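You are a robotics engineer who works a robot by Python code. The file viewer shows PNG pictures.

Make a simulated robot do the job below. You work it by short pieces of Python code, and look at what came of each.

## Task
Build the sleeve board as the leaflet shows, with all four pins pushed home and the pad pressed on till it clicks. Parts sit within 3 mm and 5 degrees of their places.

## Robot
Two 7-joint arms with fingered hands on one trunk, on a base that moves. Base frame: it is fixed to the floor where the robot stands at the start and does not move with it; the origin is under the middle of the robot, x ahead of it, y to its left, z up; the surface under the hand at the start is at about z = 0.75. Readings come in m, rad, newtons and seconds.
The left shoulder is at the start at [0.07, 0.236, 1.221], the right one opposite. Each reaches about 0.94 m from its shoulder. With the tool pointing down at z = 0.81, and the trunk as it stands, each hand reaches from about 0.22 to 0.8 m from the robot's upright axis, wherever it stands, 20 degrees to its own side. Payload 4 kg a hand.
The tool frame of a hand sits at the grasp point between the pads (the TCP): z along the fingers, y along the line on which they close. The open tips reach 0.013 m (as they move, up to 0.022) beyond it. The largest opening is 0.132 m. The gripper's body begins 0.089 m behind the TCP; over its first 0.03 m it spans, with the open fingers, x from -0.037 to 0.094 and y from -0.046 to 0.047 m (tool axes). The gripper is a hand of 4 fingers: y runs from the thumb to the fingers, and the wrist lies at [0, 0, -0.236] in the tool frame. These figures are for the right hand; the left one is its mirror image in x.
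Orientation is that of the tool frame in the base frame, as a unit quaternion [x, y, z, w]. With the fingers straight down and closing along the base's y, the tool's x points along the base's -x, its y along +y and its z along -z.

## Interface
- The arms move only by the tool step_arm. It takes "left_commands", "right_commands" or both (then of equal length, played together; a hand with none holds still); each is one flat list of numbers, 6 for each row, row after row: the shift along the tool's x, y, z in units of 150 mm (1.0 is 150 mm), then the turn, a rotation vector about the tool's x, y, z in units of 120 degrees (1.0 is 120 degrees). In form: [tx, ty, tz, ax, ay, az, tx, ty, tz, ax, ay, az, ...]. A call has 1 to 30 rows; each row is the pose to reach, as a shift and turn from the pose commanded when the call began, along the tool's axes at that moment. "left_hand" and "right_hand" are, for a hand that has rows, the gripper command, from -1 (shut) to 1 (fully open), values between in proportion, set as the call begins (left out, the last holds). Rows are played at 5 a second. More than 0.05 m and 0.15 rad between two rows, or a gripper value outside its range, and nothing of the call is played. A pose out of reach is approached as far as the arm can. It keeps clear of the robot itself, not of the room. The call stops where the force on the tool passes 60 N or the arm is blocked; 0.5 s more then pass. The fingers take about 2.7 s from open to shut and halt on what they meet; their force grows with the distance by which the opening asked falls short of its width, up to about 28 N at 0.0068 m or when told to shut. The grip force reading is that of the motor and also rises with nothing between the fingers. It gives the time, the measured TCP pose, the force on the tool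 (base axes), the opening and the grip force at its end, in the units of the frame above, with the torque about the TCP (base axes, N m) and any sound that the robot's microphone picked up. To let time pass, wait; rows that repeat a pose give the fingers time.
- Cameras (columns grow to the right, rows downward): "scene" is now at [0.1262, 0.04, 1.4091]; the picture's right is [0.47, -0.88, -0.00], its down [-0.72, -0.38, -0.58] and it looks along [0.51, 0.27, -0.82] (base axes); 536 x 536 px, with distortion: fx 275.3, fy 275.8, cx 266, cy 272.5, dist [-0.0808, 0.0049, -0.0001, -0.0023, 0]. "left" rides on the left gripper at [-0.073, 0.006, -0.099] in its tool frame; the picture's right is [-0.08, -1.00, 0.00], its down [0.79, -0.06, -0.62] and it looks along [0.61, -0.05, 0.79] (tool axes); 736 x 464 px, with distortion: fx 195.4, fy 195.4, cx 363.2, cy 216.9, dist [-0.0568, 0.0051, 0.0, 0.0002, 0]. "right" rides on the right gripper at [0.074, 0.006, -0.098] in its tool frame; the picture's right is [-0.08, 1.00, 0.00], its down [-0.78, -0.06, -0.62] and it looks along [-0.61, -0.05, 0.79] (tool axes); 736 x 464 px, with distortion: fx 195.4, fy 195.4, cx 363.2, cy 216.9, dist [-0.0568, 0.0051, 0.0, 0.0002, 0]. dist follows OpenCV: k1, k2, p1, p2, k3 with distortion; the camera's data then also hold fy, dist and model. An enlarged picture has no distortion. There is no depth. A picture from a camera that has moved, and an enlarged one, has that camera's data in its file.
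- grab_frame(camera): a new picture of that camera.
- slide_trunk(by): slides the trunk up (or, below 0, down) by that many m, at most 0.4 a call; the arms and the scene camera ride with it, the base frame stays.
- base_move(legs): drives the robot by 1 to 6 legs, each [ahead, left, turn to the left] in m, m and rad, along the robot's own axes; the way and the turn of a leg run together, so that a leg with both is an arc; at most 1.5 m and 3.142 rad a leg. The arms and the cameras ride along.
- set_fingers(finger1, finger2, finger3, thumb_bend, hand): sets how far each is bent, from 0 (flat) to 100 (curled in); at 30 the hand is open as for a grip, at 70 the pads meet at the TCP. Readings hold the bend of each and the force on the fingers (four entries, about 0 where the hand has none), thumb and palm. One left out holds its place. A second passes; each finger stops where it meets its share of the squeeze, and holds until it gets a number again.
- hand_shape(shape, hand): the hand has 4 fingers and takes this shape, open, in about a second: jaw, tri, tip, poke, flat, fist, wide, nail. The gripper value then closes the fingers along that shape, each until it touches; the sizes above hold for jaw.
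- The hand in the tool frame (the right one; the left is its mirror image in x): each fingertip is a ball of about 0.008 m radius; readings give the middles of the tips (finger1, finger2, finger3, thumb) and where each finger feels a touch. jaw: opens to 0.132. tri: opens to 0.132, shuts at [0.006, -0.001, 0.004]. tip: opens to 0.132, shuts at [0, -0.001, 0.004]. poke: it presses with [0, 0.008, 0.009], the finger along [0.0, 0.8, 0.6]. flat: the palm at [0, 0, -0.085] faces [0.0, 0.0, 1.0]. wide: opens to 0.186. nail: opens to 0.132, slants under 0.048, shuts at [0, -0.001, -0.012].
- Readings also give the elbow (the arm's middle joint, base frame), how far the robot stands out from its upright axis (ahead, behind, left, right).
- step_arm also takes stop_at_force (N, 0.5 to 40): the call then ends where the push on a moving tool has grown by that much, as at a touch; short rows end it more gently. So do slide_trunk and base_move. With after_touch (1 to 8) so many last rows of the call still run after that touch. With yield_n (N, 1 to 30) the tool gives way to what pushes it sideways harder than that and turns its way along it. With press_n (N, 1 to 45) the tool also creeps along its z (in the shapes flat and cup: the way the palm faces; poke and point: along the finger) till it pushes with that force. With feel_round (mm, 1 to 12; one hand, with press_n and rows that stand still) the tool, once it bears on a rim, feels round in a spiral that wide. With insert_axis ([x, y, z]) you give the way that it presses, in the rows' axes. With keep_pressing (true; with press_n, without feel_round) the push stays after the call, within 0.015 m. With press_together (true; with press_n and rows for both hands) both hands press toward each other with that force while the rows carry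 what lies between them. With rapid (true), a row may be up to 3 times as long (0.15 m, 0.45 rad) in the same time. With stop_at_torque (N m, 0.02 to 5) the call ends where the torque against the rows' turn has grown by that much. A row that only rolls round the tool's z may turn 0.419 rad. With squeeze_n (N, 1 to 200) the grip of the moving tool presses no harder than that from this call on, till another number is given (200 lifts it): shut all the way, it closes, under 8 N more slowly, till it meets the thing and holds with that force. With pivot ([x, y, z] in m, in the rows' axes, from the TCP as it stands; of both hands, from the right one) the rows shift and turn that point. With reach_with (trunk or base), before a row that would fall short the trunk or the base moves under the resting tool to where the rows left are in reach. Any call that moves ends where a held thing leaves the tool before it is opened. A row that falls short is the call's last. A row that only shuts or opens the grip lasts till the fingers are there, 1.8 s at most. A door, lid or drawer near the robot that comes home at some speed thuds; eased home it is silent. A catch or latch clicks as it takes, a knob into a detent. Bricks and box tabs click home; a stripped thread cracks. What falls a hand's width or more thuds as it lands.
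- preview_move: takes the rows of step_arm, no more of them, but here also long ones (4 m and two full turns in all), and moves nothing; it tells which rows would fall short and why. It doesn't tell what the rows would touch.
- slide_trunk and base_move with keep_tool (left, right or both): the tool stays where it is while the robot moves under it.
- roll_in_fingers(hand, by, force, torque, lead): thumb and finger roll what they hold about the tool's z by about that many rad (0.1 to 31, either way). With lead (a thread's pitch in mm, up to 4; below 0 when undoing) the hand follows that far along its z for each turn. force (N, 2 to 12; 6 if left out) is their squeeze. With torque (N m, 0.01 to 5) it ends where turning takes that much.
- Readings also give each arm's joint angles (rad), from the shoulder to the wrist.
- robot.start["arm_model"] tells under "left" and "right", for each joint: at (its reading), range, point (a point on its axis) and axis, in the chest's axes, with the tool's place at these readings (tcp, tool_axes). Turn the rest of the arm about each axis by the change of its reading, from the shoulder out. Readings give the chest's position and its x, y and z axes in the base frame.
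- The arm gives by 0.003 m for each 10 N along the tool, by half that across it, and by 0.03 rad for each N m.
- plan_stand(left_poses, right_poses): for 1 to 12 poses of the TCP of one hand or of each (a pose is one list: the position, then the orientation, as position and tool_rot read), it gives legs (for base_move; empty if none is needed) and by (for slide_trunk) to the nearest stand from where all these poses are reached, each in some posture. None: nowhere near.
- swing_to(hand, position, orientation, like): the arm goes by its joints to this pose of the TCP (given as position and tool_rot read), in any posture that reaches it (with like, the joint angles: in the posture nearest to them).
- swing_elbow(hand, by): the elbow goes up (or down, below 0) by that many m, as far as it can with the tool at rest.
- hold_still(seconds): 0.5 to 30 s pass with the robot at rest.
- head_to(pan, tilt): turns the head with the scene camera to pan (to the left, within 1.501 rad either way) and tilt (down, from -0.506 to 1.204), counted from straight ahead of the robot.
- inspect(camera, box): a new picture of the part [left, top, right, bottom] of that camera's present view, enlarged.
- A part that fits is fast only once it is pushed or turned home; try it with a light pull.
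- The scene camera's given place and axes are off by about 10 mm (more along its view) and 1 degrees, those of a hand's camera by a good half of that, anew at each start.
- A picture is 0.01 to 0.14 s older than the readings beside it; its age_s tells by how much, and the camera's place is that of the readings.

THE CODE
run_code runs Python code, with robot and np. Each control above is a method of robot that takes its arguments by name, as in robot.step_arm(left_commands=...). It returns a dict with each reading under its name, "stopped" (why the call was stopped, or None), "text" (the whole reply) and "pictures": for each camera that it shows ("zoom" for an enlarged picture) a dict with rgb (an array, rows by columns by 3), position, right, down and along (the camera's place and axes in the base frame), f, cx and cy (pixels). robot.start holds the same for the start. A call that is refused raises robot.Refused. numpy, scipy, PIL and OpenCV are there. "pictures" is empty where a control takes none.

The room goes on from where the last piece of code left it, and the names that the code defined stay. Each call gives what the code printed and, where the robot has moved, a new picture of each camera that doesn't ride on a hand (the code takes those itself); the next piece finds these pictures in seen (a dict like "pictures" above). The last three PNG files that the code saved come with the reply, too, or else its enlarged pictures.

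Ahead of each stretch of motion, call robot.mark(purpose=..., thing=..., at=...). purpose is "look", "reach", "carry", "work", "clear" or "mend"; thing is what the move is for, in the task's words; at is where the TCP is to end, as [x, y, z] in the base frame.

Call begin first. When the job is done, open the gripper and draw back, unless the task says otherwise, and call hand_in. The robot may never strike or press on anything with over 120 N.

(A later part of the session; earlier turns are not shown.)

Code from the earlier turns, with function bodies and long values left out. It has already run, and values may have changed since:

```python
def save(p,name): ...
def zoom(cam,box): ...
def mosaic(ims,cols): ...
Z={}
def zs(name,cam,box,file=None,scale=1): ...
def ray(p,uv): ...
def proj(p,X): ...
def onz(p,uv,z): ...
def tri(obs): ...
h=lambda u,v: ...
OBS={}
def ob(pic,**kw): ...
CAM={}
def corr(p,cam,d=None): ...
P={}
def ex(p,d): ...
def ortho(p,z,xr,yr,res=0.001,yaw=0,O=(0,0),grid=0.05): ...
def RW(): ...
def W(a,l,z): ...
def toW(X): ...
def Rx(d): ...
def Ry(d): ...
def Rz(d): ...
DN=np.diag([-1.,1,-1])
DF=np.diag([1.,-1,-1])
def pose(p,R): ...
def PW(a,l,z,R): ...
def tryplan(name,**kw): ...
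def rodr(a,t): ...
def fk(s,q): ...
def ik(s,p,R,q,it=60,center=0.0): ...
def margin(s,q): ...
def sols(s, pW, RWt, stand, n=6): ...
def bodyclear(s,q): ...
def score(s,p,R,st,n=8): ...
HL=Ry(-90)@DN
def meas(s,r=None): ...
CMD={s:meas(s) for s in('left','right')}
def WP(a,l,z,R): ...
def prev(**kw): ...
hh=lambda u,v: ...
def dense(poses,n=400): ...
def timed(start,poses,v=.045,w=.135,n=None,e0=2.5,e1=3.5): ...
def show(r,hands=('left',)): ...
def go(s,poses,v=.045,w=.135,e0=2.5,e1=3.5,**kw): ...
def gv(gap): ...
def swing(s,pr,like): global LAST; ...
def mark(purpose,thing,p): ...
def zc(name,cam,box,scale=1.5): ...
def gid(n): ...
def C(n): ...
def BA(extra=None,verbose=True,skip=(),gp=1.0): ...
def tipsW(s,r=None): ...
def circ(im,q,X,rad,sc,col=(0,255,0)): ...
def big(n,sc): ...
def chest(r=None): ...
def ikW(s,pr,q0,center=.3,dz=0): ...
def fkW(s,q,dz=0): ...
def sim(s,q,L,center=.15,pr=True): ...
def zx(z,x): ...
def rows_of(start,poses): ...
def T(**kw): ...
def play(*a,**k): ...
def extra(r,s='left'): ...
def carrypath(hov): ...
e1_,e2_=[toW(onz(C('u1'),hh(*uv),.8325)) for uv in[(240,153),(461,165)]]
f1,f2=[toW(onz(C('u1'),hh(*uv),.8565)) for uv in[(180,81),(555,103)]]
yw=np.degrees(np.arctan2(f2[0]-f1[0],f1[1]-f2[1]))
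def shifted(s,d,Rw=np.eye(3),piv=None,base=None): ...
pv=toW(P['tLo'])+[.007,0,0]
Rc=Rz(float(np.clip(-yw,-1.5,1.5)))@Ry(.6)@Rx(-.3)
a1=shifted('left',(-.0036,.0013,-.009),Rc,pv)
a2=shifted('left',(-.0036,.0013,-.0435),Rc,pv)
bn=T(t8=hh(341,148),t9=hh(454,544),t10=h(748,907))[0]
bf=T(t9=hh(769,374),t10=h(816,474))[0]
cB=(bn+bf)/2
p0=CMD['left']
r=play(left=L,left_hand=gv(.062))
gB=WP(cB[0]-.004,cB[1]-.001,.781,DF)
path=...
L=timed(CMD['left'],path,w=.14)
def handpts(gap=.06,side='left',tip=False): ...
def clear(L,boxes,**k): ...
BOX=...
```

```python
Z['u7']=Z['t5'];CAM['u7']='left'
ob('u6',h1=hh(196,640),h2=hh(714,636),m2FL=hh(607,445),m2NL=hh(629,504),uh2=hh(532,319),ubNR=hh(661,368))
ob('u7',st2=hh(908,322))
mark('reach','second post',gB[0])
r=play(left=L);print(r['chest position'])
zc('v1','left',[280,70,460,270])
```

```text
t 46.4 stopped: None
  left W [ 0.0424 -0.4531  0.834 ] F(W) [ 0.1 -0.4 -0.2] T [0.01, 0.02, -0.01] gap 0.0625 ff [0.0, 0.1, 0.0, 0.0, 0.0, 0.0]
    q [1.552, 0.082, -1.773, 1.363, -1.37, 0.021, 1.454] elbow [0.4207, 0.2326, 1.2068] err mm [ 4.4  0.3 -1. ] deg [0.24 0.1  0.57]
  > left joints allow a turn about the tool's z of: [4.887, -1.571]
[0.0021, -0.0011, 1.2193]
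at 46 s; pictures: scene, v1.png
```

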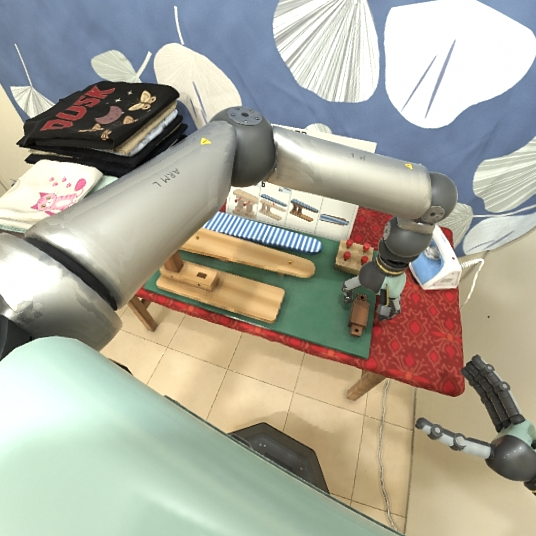

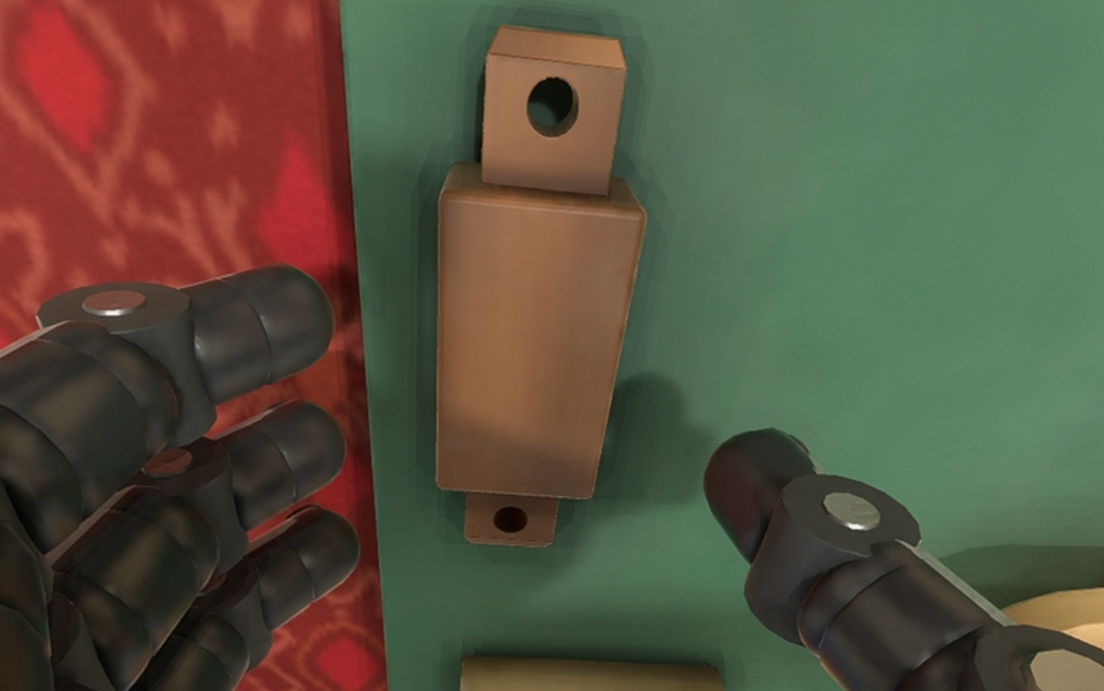

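```python
def sync(s='left'): CMD[s]=meas(s)
sync()
bn=toW(onz(C('v1'),hh(553,107),.784));bf=toW(onz(C('v1'),hh(510,519),.784));print(bn,bf)
c=(bn+bf)/2;yb=np.degrees(np.arctan2(bf[1]-bn[1],bf[0]-bn[0]));print(c,yb)
gB=WP(c[0]-.0045,c[1]-.0005,.7813,Rz(yb)@DF)
r=play(left=timed(CMD['left'],[gB],v=.014,e0=1.5,e1=2.5),left_hand=gv(.05))
r=play(left=[gB]*3,left_hand=-1,squeeze_n=8);extra(r)
zc('t3','left',[250,60,480,300])
```

```text
[-0.0077 -0.4528  0.784 ] [ 0.0893 -0.4533  0.784 ]
[ 0.0408 -0.4531  0.784 ] -0.30721586935681705
t 48.1 stopped: None
  left W [ 0.0352 -0.4527  0.7804] F(W) [-0.2  0.9  0.2] T [-0.02, -0.02, 0.01] gap 0.0506 ff [0.0, 0.0, 0.0, 0.0, 0.0, 0.1]
    q [1.536, 0.052, -1.927, 1.349, -1.213, 0.042, 1.463] elbow [0.4156, 0.224, 1.1953] err mm [-1.2  0.8 -0.9] deg [ 0.01  0.11 -0.16]
  > left joints allow a turn about the tool's z of: [4.887, -1.571]
t 49.8 stopped: None
  left W [ 0.0354 -0.4529  0.7803] F(W) [-0.2  0.1 -0.4] T [-0.03, 0.03, -0.01] gap 0.0366 ff [2.1, 2.8, 2.1, 0.1, 6.9, 0.0]
    q [1.534, 0.051, -1.927, 1.347, -1.213, 0.042, 1.463] elbow [0.4156, 0.224, 1.1953] err mm [-0.9  0.7 -1. ] deg [ 0.01  0.11 -0.16]
  > left joints allow a turn about the tool's z of: [4.887, -1.571]
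    left_mean force: [-0.02, -0.08, 0.31]
    left_gripper_force: 8.1
    left_shape: jaw
    left_bend: [59.0, 59.0, 59.0, 59.0]
    left_fingertips: [[-0.0229, 0.026, 0.0053], [0.0003, 0.026, 0.0048], [0.0219, 0.0265, 0.0042], [0.0004, -0.027, 0.0029]]
    left_touch: [[-0.0228, 0.0198, 0.0047], [-0.0006, 0.0201, 0.0051], [0.0225, 0.0203, 0.0047], [0.0001, -0.0198, 0.0024]]
at 50 s; pictures: scene, t3.png
```

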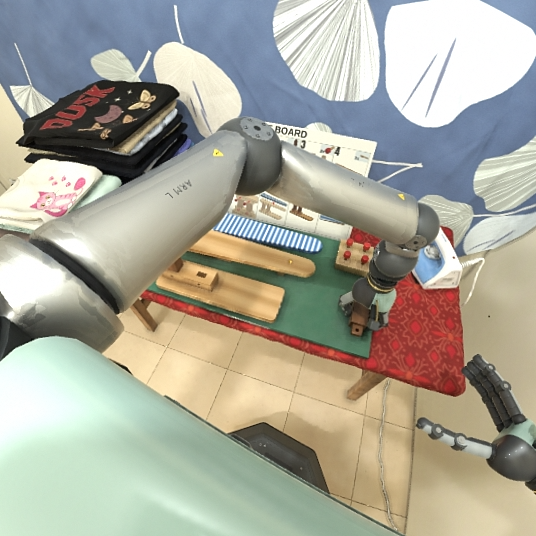

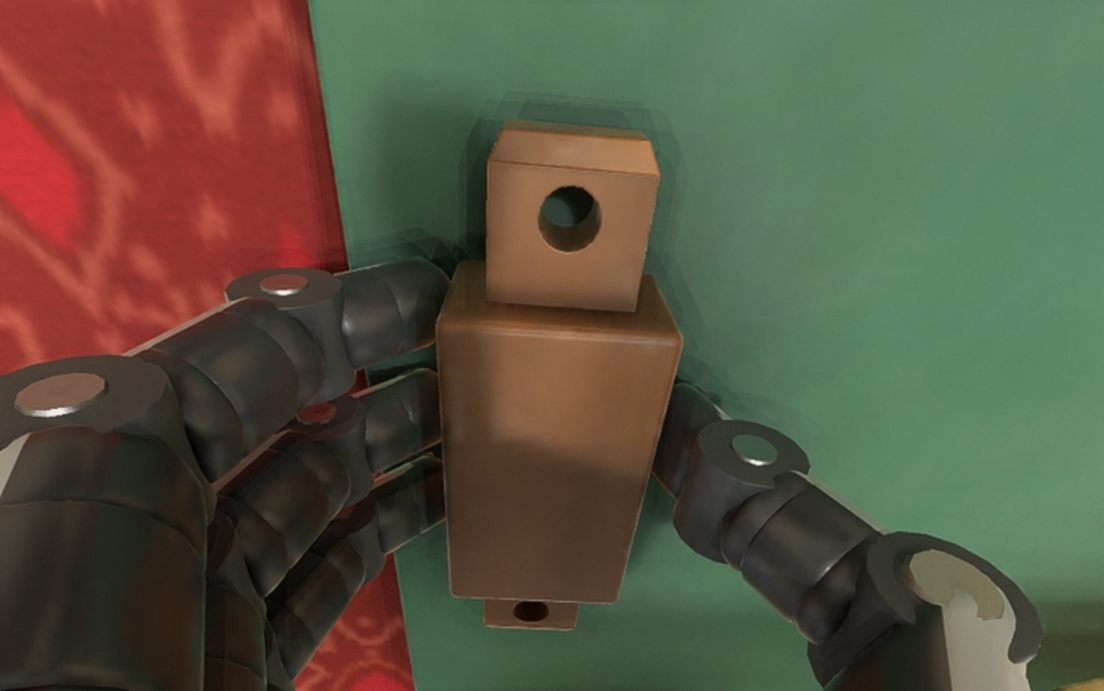

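```python
sync()
hov=WP(-.0055,-.040,.897,HL);p0=CMD['left'];w0=toW(p0[0])
up=WP(w0[0],w0[1],.80,DF)
path=[WP(w0[0],w0[1]+.005,.85,DF),WP(.03,-.40,.91,zx([.1,-.8,-.6],[.75,.3,-.55])),WP(.005,-.25,.93,zx([.65,-.72,-.15],[.1,.15,-1])),WP(-.0055,-.065,.92,zx([1,-.1,0],[0,0,-1])),hov]
L=timed(p0,path,w=.14,e0=3.5);print(len(L),clear(L,BOX,gap=.037))
tx=prev(left=L[:30])['text'].split('\n')[0];print(tx)
if tx.startswith('every') and len(L)<=30:
    mark('carry','second post',W(-.005,-.04,.856))
    r=play(left=L);extra(r)
    zc('w1','left',[250,60,480,330]);zc('w2','right',[285,55,335,135]);zc('w3','left',[280,255,440,345])
```

```text
29 {'post1': (0.0096, 28, 6), 'block': (0.047, 28, 11), 'plate': (0.077, 28, 12), 'board': (0.0818, 0, 17), 'pins': (0.108, 1, 11), 'iron': (0.0937, 0, 12), 'stack': (0.168, 28, 2), 'table': (0.0116, 0, 10)}
every row is in reach
t 56.7 stopped: None
  left W [-0.0062 -0.0392  0.897 ] F(W) [-0.3  0.8 -1.1] T [-0.01, 0.01, -0.01] gap 0.0359 ff [2.1, 2.9, 2.0, 0.1, 7.1, 0.0]
    q [-0.314, 1.173, -1.056, 2.196, 1.457, -0.113, 2.147] elbow [0.0354, 0.5464, 1.0597] err mm [-0.7  0.8  0. ] deg [-0.19 -0.31  0.06]
  > left joints allow a turn about the tool's z of: [5.061, -0.873]
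    left_gripper_force: 7.7
    left_shape: jaw
    left_bend: [59.0, 59.0, 59.0, 59.0]
    left_fingertips: [[-0.0229, 0.026, 0.0053], [0.0003, 0.026, 0.0048], [0.0232, 0.026, 0.0066], [-0.0004, -0.0289, 0.0027]]
    left_touch: [[-0.0234, 0.0196, 0.0048], [-0.0005, 0.0193, 0.0047], [0.023, 0.0197, 0.0059], [-0.0006, -0.0215, 0.0043]]
at 57 s; pictures: scene, w1.png, w2.png, w3.png
```

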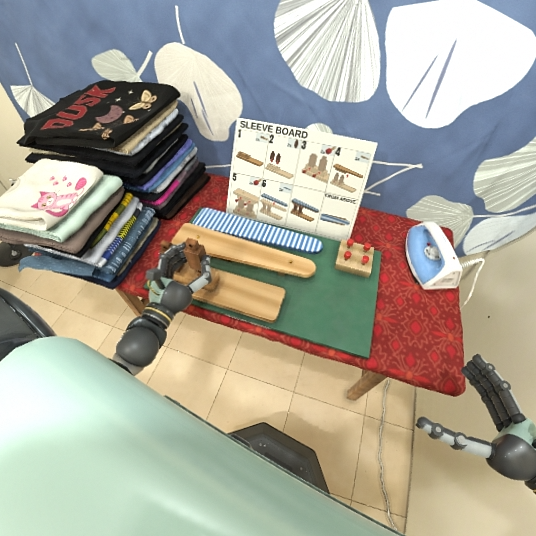

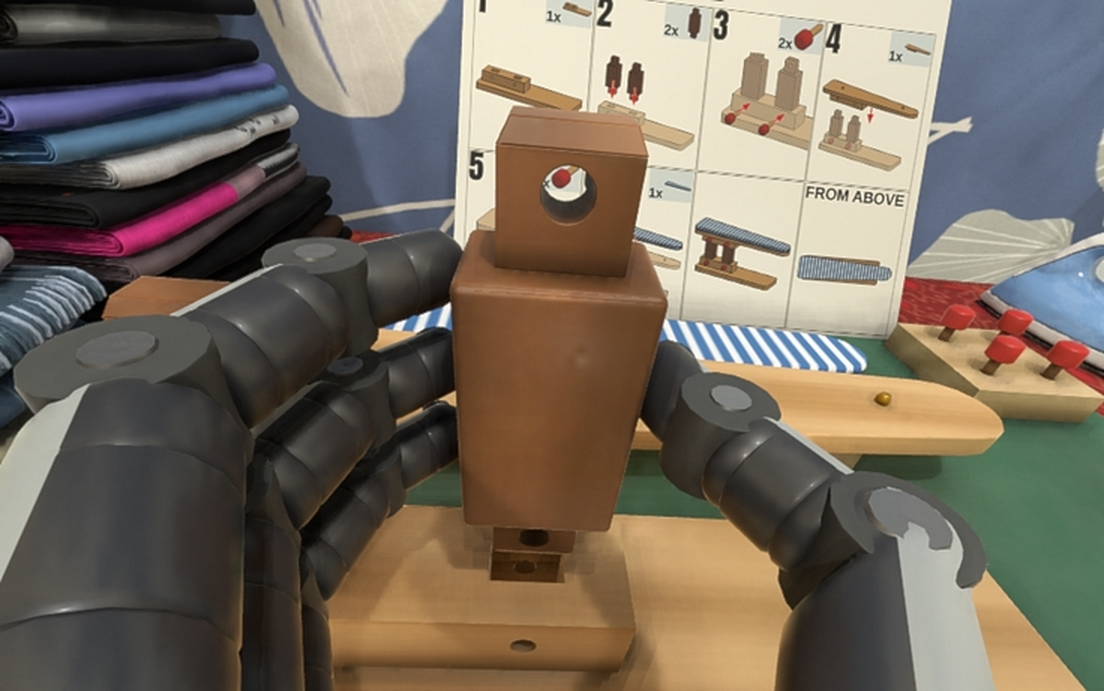

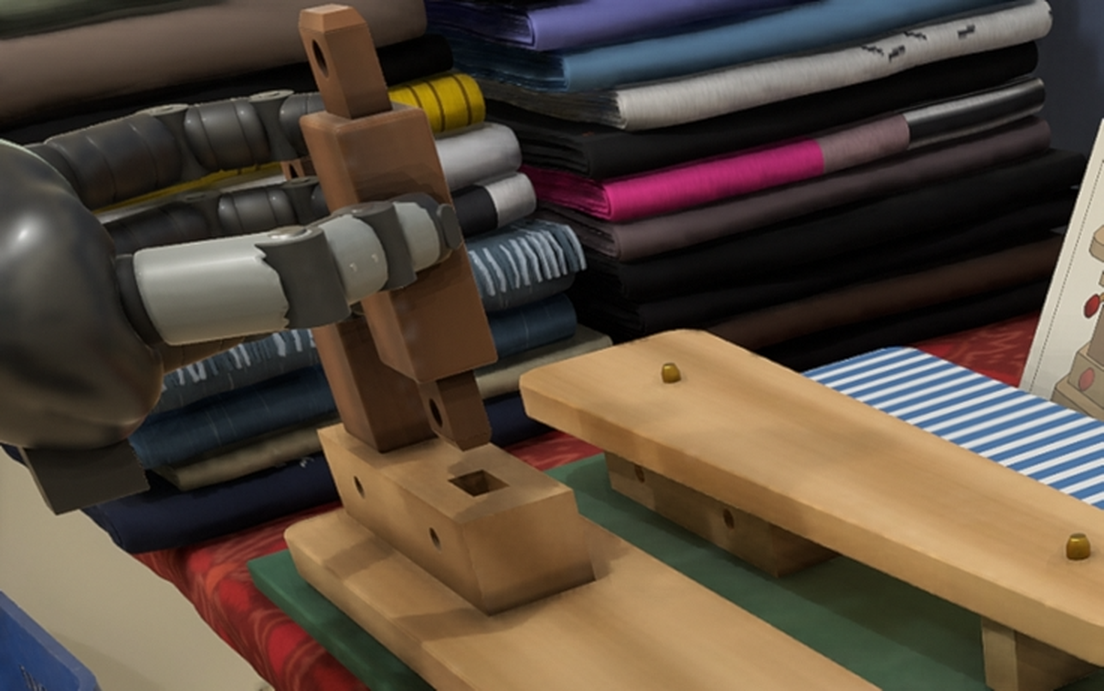

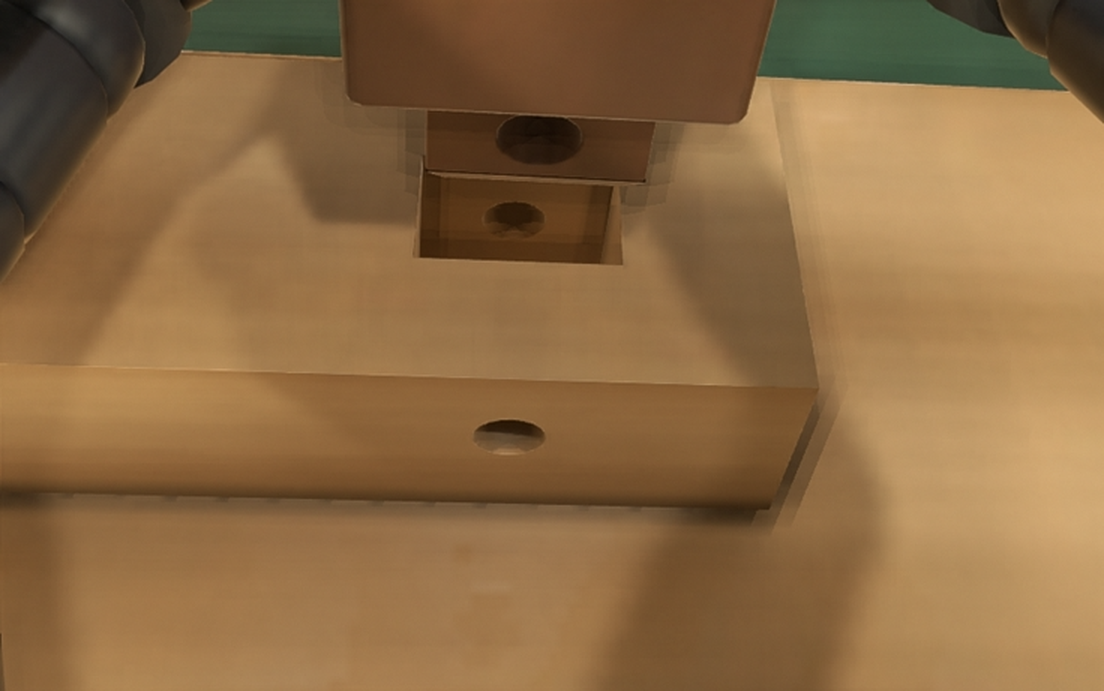

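```python
ob('w3',m2NL=hh(413,257),m2NR=hh(624,265),bNR=hh(818,388),bFR=hh(771,78),bbNR=hh(769,508),h2=hh(509,437),t2Lo=hh(540,139))
ob('w1',t2Hi=hh(568,194),st2=hh(883,396))
ob('w2',t2Hi=hh(320,58),t2Lo=hh(435,411),bNL=hh(317,429),bNR=hh(456,524),bFR=hh(574,488),m2NL=hh(446,480),m2NR=hh(471,497),m2FR=hh(507,486),m2FL=hh(480,469),h1=hh(360,487),h2=hh(435,538),bbNR=hh(487,614),st1=hh(669,364),st2=hh(1078,536),uh2=hh(728,518),ubNR=hh(779,577))
BA(ex,verbose=False)
def rep(*ks):
    for k in ks: print(k,(toW(P[k])*1000).round(1),{n:round(float(np.linalg.norm(proj(C(n),P[k])-uv)),1) for n,uv in OBS[k].items()})
rep('m2NL','m2NR','m2FR','m2FL','h1','h2','t2Lo','t2Hi','uh2','ubNR','st1','st2')
f1,f2=[toW(onz(C('w3'),hh(*uv),.8565)) for uv in[(362,104),(730,124)]];yw=np.degrees(np.arctan2(f2[0]-f1[0],f1[1]-f2[1]));print(f1,f2,yw)
```

```text
scene [-0.5549 -3.6535 13.163 ] [ 0.5297  0.5205 -0.3341]
left [-1.0627  1.2719 12.85  ] [-0.4894  0.6729 -0.0383]
right [-3.431   6.5979 11.7823] [0.2581 0.0753 0.0935]
   left [0.2 0.5 0. ] [-0.05  0.04  0.01]
   left [-0.2 -0.8 -0.3] [0.03 0.03 0.05]
   left [-0.5  0.1  0.1] [ 0.   -0.01  0.02]
   left [-0.5 -0.1 -0.2] [-0.   -0.03 -0.01]
   left [0.6 0.2 0.1] [ 0.03  0.01 -0.1 ]
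   left [ 0.4 -0.   0.2] [-0.03 -0.02  0.01]
   right [ 0.3 -0.1  0.2] [ 0.06 -0.04  0.02]
   right [0.1 0.1 0.2] [-0.04  0.02  0.03]
   right [-0.1 -0.   0. ] [ 0.    0.05 -0.04]
   right [-0.4  0.1 -0.4] [-0.01 -0.03  0.  ]
   scene [ 0.1 -0.   0.1] [-0.    0.01 -0.02]
   scene [-0. -0.  0.] [ 0.   -0.03 -0.02]
   scene [-0.1  0.  -0.1] [0.   0.03 0.03]
m2NL [ -7.9 -27.8 815.8] {'s1': 0.8, 'r2': 0.5, 'l1': 0.3, 'l6': 0.6, 'r4': 0.4, 'u1': 0.1, 'u2': 1.5, 'u5': 0.3, 'u6': 0.8, 'w3': 0.4, 'w2': 0.5}
m2NR [ -8.  -53.4 816. ] {'s1': 0.1, 'r2': 0.4, 'l1': 0.5, 'l6': 0.6, 'r4': 0.5, 'u2': 0.5, 'u5': 0.4, 'w3': 0.4, 'w2': 1.1}
m2FR [  6.5 -53.1 815.8] {'s1': 0.5, 'r2': 1.1, 'l1': 0.7, 'l6': 0.8, 'r4': 0.7, 'u2': 0.4, 'u5': 0.1, 'w2': 1.4}
m2FL [  6.4 -27.7 815.9] {'s1': 0.6, 'r2': 0.4, 'l1': 0.4, 'l6': 0.2, 'r4': 0.5, 'u1': 0.4, 'u2': 0.5, 'u5': 0.7, 'u6': 0.0, 'w2': 0.8}
h1 [-22.9  39.2 802.2] {'s1': 0.3, 'r2': 0.2, 'r4': 0.2, 'u1': 0.2, 'u2': 1.4, 'u6': 0.3, 'w2': 0.9}
h2 [-22.6 -40.6 802.1] {'s1': 0.3, 'r2': 0.5, 'r4': 0.2, 'u1': 0.4, 'u2': 0.9, 'u5': 0.3, 'u6': 0.4, 'w3': 0.2, 'w2': 0.7}
t2Lo [ -8.6 -41.3 841.2] {'w3': 0.2, 'w2': 0.6}
t2Hi [ -9.9 -40.1 939. ] {'w1': 0.1, 'w2': 0.1}
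uh2 [ 97.4 -40.1 776.6] {'r4': 0.6, 'u6': 0.3, 'w2': 0.2}
ubNR [ 97.8 -75.2 762.6] {'r4': 0.4, 'u6': 0.2, 'w2': 0.5}
st1 [119.3  35.  814.1] {'s1': 0.7, 'r2': 3.7, 'l1': 0.2, 'r4': 0.6, 'u2': 0.5, 'u5': 0.7, 'w2': 0.1}
st2 [ 120.7 -244.3  813.9] {'l1': 0.9, 's2': 1.2, 'l2': 0.3, 'r4': 0.3, 'r5': 0.4, 'u7': 0.6, 'w1': 1.4, 'w2': 0.8}
[-0.0168 -0.0231  0.8565] [-0.0171 -0.059   0.8565] -0.527022134927646
at 57 s; pictures: none, as the robot has not moved
```

```python
sync()
pv=toW(P['t2Lo'])+[.007,0,0];Rc=Rz(.4)@Ry(.7)@Rx(.7)
a1=shifted('left',(.0008,.0008,-.008),Rc,pv);a2=shifted('left',(.0008,.0008,-.0425),Rc,pv)
L=timed(CMD['left'],[a1],n=2,e0=1,e1=0)+timed(a1,[a2],v=.004,e0=0,e1=1.5)
r=play(left=L,stop_at_force=4);extra(r)
zc('t5','left',[250,60,480,330]);zc('t6','right',[285,55,335,135])
```

```text
t 59.7 stopped: stopped in row 12 (left hand): the force on the tool changed by as much as was asked; the commanded pose now lies on the row's line, as far along as the tool got
  left W [-0.0057 -0.039   0.8572] F(W) [0.7 0.9 0.4] T [0.04, 0.02, 0.04] gap 0.0356 ff [2.1, 3.3, 2.4, 0.0, 6.8, 0.0]
    q [-0.546, 0.983, -0.709, 2.08, 1.225, -0.023, 2.15] elbow [-0.0213, 0.5121, 1.0328] err mm [-1.   0.1  2.6] deg [-0.   -0.11 -0.07]
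  > left joints allow a turn about the tool's z of: [5.061, -0.873]
  > stopped in row 12 (left hand): the force on the tool changed by as much as was asked; the commanded pose now lies on the row's line, as far along as the tool got
    left_gripper_force: 7.7
    left_shape: jaw
    left_bend: [59.0, 59.0, 59.0, 59.0]
    left_fingertips: [[-0.0229, 0.026, 0.0053], [-0.0002, 0.0266, 0.006], [0.0232, 0.026, 0.0066], [-0.0002, -0.0269, 0.0033]]
    left_touch: [[-0.0228, 0.0202, 0.0045], [0.0002, 0.0197, 0.0044], [0.0231, 0.0199, 0.0059], [-0.0002, -0.0198, 0.0033]]
at 60 s; pictures: scene, t5.png, t6.png
```

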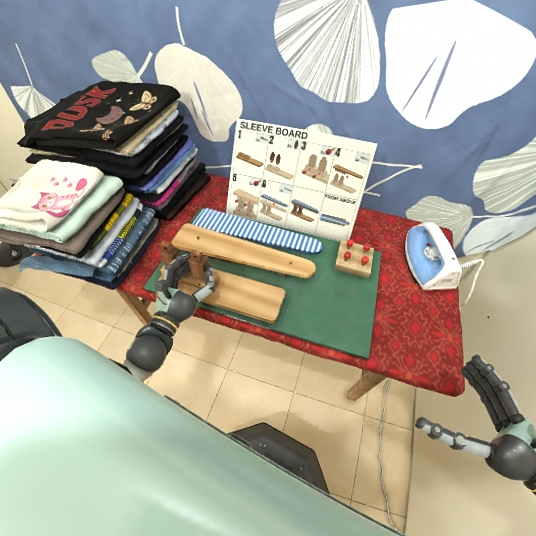

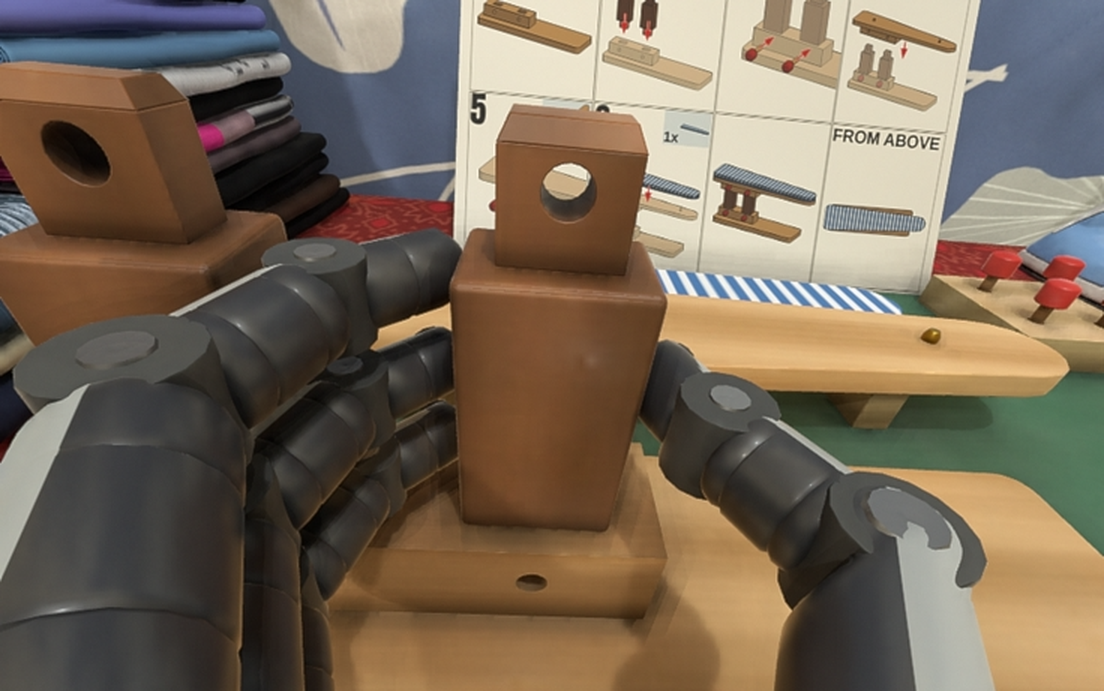

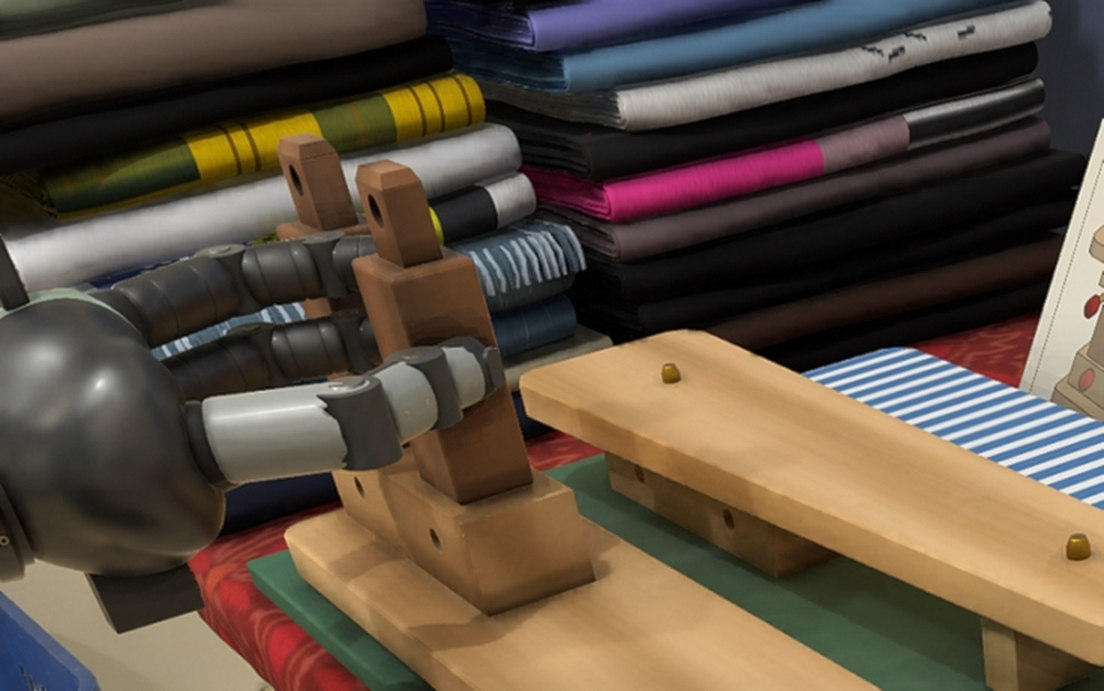

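```python
print('upper holes',T(t5=hh(568,192),t6=hh(375,208)),T(t5=hh(76,153),t6=hh(296,182)))
BOX['post2']=((-.016,-.061,.815),(.015,-.02,.915))
mark('clear','second post',W(-.075,-.05,.89))
p0=CMD['left']
L=[p0]+timed(p0,[WP(-.04,-.040,.866,HL),WP(-.075,-.05,.89,zx([1,-.12,0],[0,0,-1]))],v=.02,e0=2.5,e1=1.5)
r=play(left=L,left_hand=gv(.049))
mark('reach','first pin',W(.252,-.44,.81))
r=robot.hand_shape(shape='tip',hand='left');LAST=r;show(r);extra(r);sync()
# pin head size
def width_at(n,uv1,uv2,X):
    o,d1=ray(C(n),uv1);o,d2=ray(C(n),uv2);return np.linalg.norm(X-o)*np.arccos(d1@d2)
print('head dia',width_at('l7',hh(608,410),hh(721,413),P['pNL']),'shaft',width_at('l7',hh(647,322),hh(696,322),P['pNL']-[0,0,.024]))
rep('pNL','pNR','pFL','pFR','kNL')
zc('t5','left',[150,60,580,360]);zc('t6','right',[230,30,340,135])
```

```text
upper holes (array([-0.0079, -0.0407,  0.9008]), array([0.6, 0.6])) (array([-0.0079,  0.0407,  0.8998]), array([0.2, 0.2]))
t 62.5 stopped: None
  left W [-0.074  -0.0514  0.8903] F(W) [-0.2  0.   0.2] T [0.03, 0.02, -0.02] gap 0.0483 ff [0.1, 0.1, 0.0, 0.0, 0.0, 0.0]
    q [-0.873, 1.08, -0.597, 2.241, 1.246, 0.166, 2.143] elbow [-0.052, 0.5347, 1.0843] err mm [ 1.  -1.4  0.3] deg [-0.06  0.17  0.01]
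  > left joints allow a turn about the tool's z of: [5.061, -0.873]
t 63.4 stopped: None
  left W [-0.0739 -0.0513  0.89  ] F(W) [ 0.5 -0.1  0.2] T [-0.01, -0.03, -0.01] gap 0.1309 ff [0.0, 0.0, 0.0, 0.0, 0.0, 0.0]
    q [-0.871, 1.079, -0.597, 2.239, 1.244, 0.166, 2.143] elbow [-0.0516, 0.5335, 1.0842] err mm [ 1.1 -1.3  0. ] deg [-0.06  0.17  0.01]
    left_gripper_force: 0.1
    left_shape: tip
    left_bend: [5.0, 31.0, 7.0, 31.0]
    left_fingertips: [[-0.024, 0.0992, -0.0096], [0.0001, 0.0733, 0.0048], [0.0225, 0.0978, -0.0099], [0.0003, -0.0732, 0.0043]]
head dia 0.01847467115254048 shaft 0.008516909562395222
pNL [ 200.2 -389.1  813.7] {'s2': 1.2, 'r1': 1.2, 'l7': 0.3, 'r5': 0.9}
pNR [ 201.1 -438.9  813. ] {'s2': 0.8, 'r1': 1.2, 'l7': 0.5, 'r5': 1.5}
pFL [ 250.6 -388.9  813.3] {'s2': 0.3, 'r1': 1.1, 'l7': 0.2, 'r5': 1.0}
pFR [ 251.7 -438.8  812.8] {'s2': 1.1, 'r1': 1.3, 'l7': 0.2, 'r5': 1.3}
kNL [ 176.8 -364.3  785.8] {'s2': 1.5, 'r1': 0.3, 'l7': 0.4, 'r5': 0.1}
at 63 s; pictures: scene, t5.png, t6.png
```

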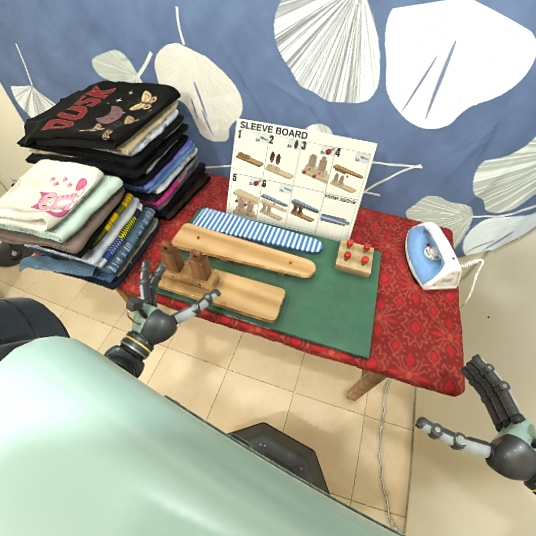

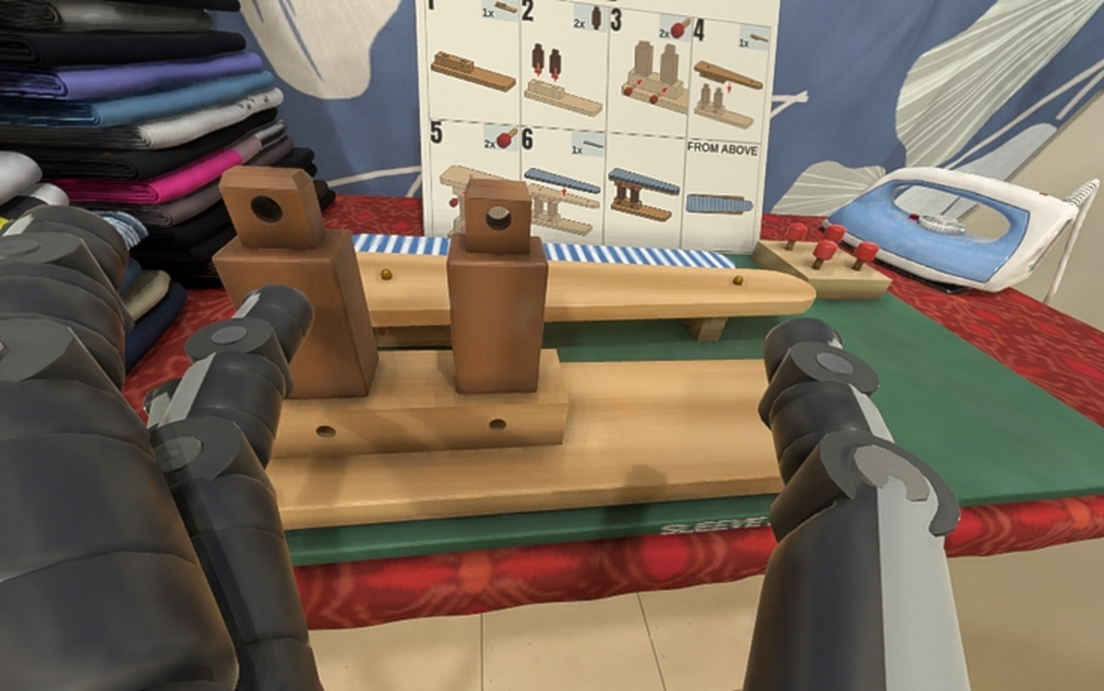

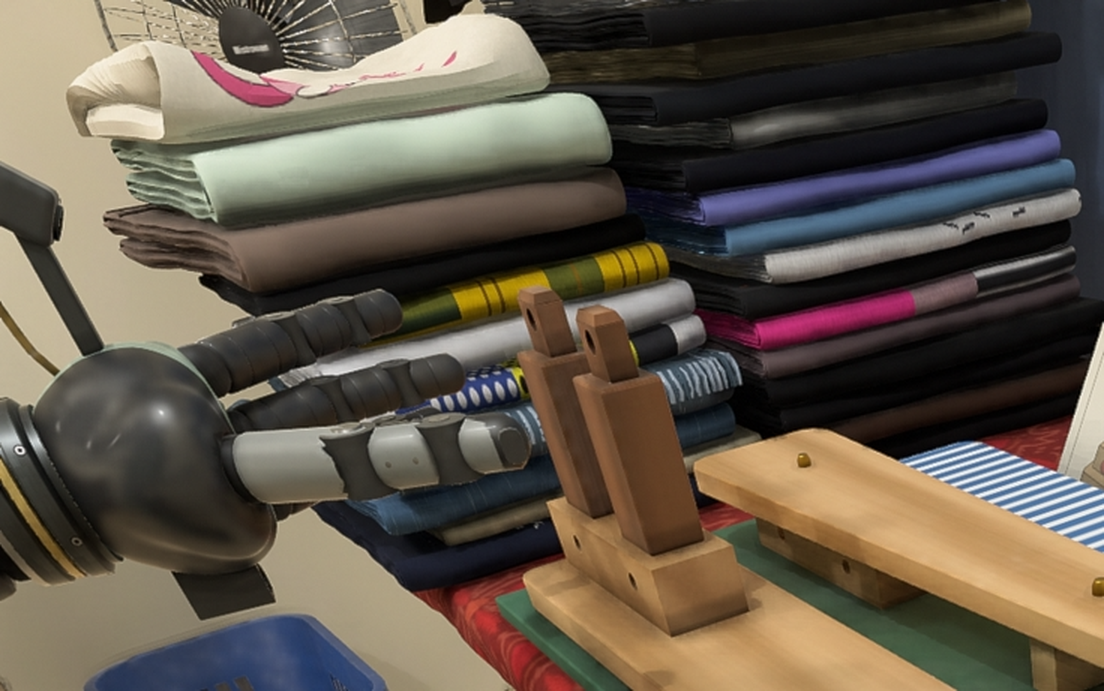

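```python
PINCH=np.array([0,-.0007,.0045])
def at_pinch(a,l,z,R):
    p,Rb=WP(a,l,z,R);return (p-Rb@PINCH,Rb)
phi=20
Rp=Rz(-35)@Ry(-phi)@DF;Ri=Rx(10)@Ry(-90+phi)@DN
print('spare finger up?',Ri@[0,1,0])
pp=toW(P['pFR'])
hovp=at_pinch(pp[0],pp[1],.845,Rp);grp=at_pinch(pp[0],pp[1],.8055,Rp)
path=[WP(-.04,-.22,.93,zx([.68,-.70,-.2],[.1,.15,-1])),WP(.17,-.39,.905,zx([.35,-.62,-.7],[.8,-.05,-.3])),hovp]
L=timed(CMD['left'],path,w=.14);print(len(L),clear(L,BOX,gap=.08,tip=True),clear([grp],BOX,gap=.03,tip=True))
print(prev(left=L+[grp])['text'].split('\n')[0]);qq=sim('left',np.array(LAST['left_joint angles']),L+[grp])
pre=at_pinch(-.08,-.0406,.802,Ri);fin=at_pinch(-.033,-.0406,.802,Ri)
back=[at_pinch(pp[0],pp[1],.865,Rp),WP(.15,-.39,.91,zx([.35,-.62,-.7],[.8,-.05,-.3])),WP(-.06,-.2,.88,zx([.68,-.66,-.3],[-.05,.3,-1])),pre]
L2=timed(grp,back,w=.14);print(len(L2),clear(L2+[fin],BOX,gap=.018,tip=True))
print(prev(left=L[1::3]+[grp]+L2[1::2]+[pre,fin])['text'].split('\n')[0]);qq=sim('left',qq[-1],L2+[fin])
```

```text
spare finger up? [0.     0.9848 0.1736]
29 {'post1': (0.0346, 2, 9), 'block': (0.0634, 0, 9), 'plate': (0.0783, 0, 9), 'board': (0.054, 16, 14), 'pins': (0.0225, 28, 13), 'iron': (0.0132, 28, 9), 'stack': (0.1357, 0, 9), 'table': (0.0745, 28, 4), 'post2': (0.0004, 3, 9)} {'post1': (0.4059, 0, 20), 'block': (0.3216, 0, 20), 'plate': (0.1727, 0, 20), 'board': (0.0779, 0, 20), 'pins': (-0.008, 0, 4), 'iron': (0.0132, 0, 9), 'stack': (0.5322, 0, 19), 'table': (0.035, 0, 4), 'post2': (0.3316, 0, 20)}
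every row is in reach
     0 [-0.86  1.1  -0.6   2.25  1.23  0.16  2.13] 0.0 [-0.05  0.53  1.09]
     3 [-0.75  1.32 -0.65  2.39  1.    0.08  2.02] 0.0 [0.01 0.57 1.13]
     6 [-0.48  1.47 -0.58  2.41  0.54 -0.03  2.11] 0.0 [0.07 0.58 1.16]
     9 [-0.11  1.26 -0.52  2.32 -0.03 -0.13  1.91] 0.0 [0.08 0.56 1.1 ]
     12 [ 0.33  1.03 -0.62  2.14 -0.51 -0.2   1.7 ] 0.0 [0.15 0.52 1.04]
     15 [ 0.68  0.84 -0.77  1.9  -0.82 -0.25  1.42] 0.0 [0.24 0.48 1.04]
     18 [ 0.94  0.67 -0.94  1.68 -0.98 -0.32  1.11] 0.0 [0.31 0.43 1.07]
     21 [ 1.17  0.49 -1.12  1.37 -1.11 -0.28  0.78] 0.0 [0.37 0.37 1.11]
     24 [ 1.34  0.28 -1.33  1.04 -1.16 -0.24  0.43] 0.0 [0.4  0.3  1.15]
     27 [ 1.41  0.11 -1.49  0.8  -1.15 -0.21  0.17] 0.0 [0.41 0.24 1.17]
     29 [ 1.36  0.08 -1.53  0.72 -1.08 -0.2   0.11] 0.0 [0.41 0.23 1.15]
31 {'post1': (0.0166, 31, 0), 'block': (0.0015, 31, 4), 'plate': (0.0063, 31, 13), 'board': (0.0694, 13, 15), 'pins': (-0.008, 0, 4), 'iron': (0.0132, 0, 9), 'stack': (0.1168, 31, 9), 'table': (0.0293, 30, 13), 'post2': (0.0054, 24, 9)}
every row is in reach
     0 [ 1.37  0.08 -1.52  0.74 -1.09 -0.21  0.12] 0.0 [0.41 0.23 1.15]
     3 [ 1.42  0.2  -1.4   0.92 -1.19 -0.2   0.34] 0.0 [0.41 0.27 1.17]
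     6 [ 1.28  0.45 -1.22  1.31 -1.14 -0.24  0.74] 0.0 [0.38 0.36 1.14]
     9 [ 1.06  0.68 -1.08  1.69 -0.99 -0.29  1.12] 0.0 [0.33 0.43 1.09]
     12 [ 0.82  0.87 -0.96  1.94 -0.79 -0.29  1.42] 0.0 [0.26 0.48 1.07]
     15 [ 0.51  1.09 -0.86  2.16 -0.47 -0.27  1.67] 0.0 [0.17 0.53 1.07]
     18 [ 0.14  1.32 -0.85  2.32  0.02 -0.21  1.84] 0.0 [0.1  0.56 1.12]
     21 [-0.15  1.47 -0.95  2.37  0.5  -0.09  2.01] 0.0 [0.08 0.58 1.16]
     24 [-0.33  1.42 -1.09  2.4   0.94 -0.12  2.  ] 0.0 [0.05 0.57 1.14]
     27 [-0.45  1.21 -1.11  2.3   1.31 -0.22  1.92] 0.0 [0.01 0.55 1.08]
     30 [-0.51  1.11 -1.02  2.23  1.39 -0.29  1.93] 0.0 [-0.01  0.53  1.06]
     31 [-0.42  1.12 -0.96  2.19  1.28 -0.39  1.98] 0.0 [0.01 0.54 1.05]
at 63 s; pictures: scene
```

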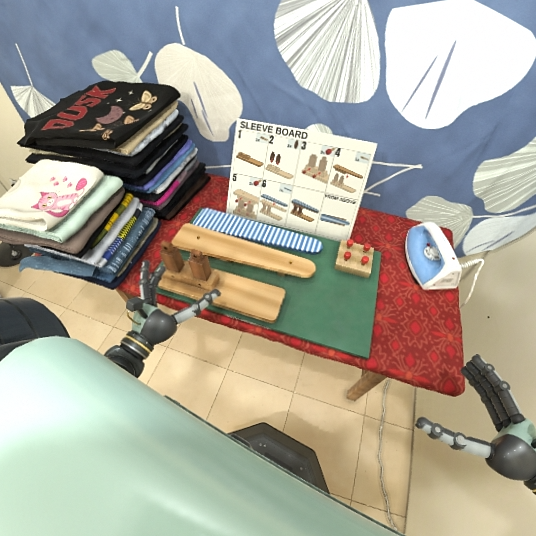

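```python
Rp=Rz(-38)@Ry(-phi)@DF
hovp=at_pinch(pp[0],pp[1],.84,Rp);grp=at_pinch(pp[0],pp[1],.8055,Rp)
path=[WP(-.085,-.13,.925,zx([.9,-.42,-.08],[0,.08,-1])),WP(-.03,-.26,.95,zx([.62,-.72,-.3],[.2,.15,-1])),WP(.17,-.40,.905,zx([.35,-.62,-.7],[.8,-.1,-.3])),hovp]
L=timed(CMD['left'],path,w=.142,v=.047,e0=2,e1=3);cl_=clear(L,BOX,gap=.08,tip=True);print(len(L),cl_)
tx=prev(left=L[:30])['text'].split('\n')[0];print(tx)
if tx.startswith('every') and len(L)<=30 and cl_['post2'][0]>.015:
    mark('reach','first pin',grp[0])
    r=play(left=L,left_hand=gv(.03));extra(r)
    zc('x1','left',[290,130,450,260]);zc('x2','right',[405,85,495,160])
```

```text
29 {'post1': (0.0414, 1, 9), 'block': (0.066, 0, 9), 'plate': (0.0809, 0, 9), 'board': (0.0597, 19, 14), 'pins': (0.0177, 28, 13), 'iron': (0.0156, 26, 9), 'stack': (0.1366, 0, 9), 'table': (0.0695, 28, 4), 'post2': (0.0221, 3, 9)}
left hand would fall short: row 6 (row 6: joint 4 at its end (1 is at the shoulder); short by 0.032 m and 0.105 rad; another posture of the arm reaches the last pose; with reach_with the robot looks for a place from which the rows are in reach)
at 63 s; pictures: scene
```

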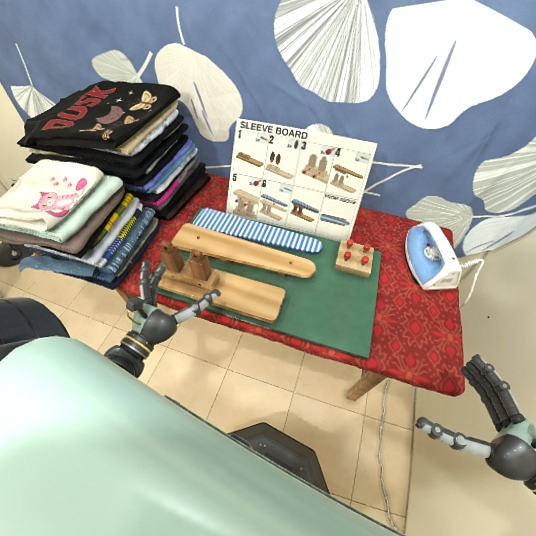

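```python
Z1=zx([.92,-.38,-.03],[0,.08,-1]);Z2=zx([.62,-.72,-.25],[.2,.15,-1]);Z3=zx([.35,-.62,-.7],[.8,-.1,-.3])
path=[WP(-.072,-.15,.888,Z1),WP(-.015,-.28,.905,Z2),WP(.17,-.40,.895,Z3),hovp]
L=timed(CMD['left'],path,w=.142,v=.047,e0=2,e1=3);cl_=clear(L,BOX,gap=.08,tip=True);print(len(L),cl_)
tx=prev(left=L[:30])['text'].split('\n')[0];print(tx)
if tx.startswith('every') and len(L)<=30 and cl_['post2'][0]>.012:
    mark('reach','first pin',grp[0])
    r=play(left=L,left_hand=gv(.03));extra(r)
    zc('x1','left',[290,130,450,260]);zc('x2','right',[405,85,495,160])
```

```text
29 {'post1': (0.0404, 1, 9), 'block': (0.0526, 2, 9), 'plate': (0.0758, 1, 9), 'board': (0.0467, 15, 14), 'pins': (0.0177, 28, 13), 'iron': (0.0158, 27, 9), 'stack': (0.1398, 0, 9), 'table': (0.0695, 28, 4), 'post2': (0.0153, 3, 9)}
every row is in reach
t 70.3 stopped: None
  left W [ 0.2502 -0.4366  0.8431] F(W) [ 0.8  0.3 -1.4] T [-0.01, 0.01, -0.02] gap 0.0315 ff [0.1, 0.0, 0.0, 0.0, 0.1, 0.1]
    q [1.396, 0.127, -1.468, 0.822, -1.157, -0.234, 0.099] elbow [0.4135, 0.248, 1.1625] err mm [ 0.1  1.8 -1.1] deg [ 0.2   0.06 -0.08]
  > left joints allow a turn about the tool's z of: [3.84, -5.236]
    left_gripper_force: 0.1
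    left_shape: tip
    left_bend: [1.0, 61.0, 1.0, 60.0]
    left_fingertips: [[-0.0229, 0.1024, -0.0136], [-0.0003, 0.0234, 0.0046], [0.0233, 0.1029, -0.0126], [0.0001, -0.0248, 0.0035]]
at 70 s; pictures: scene, x1.png, x2.png
```

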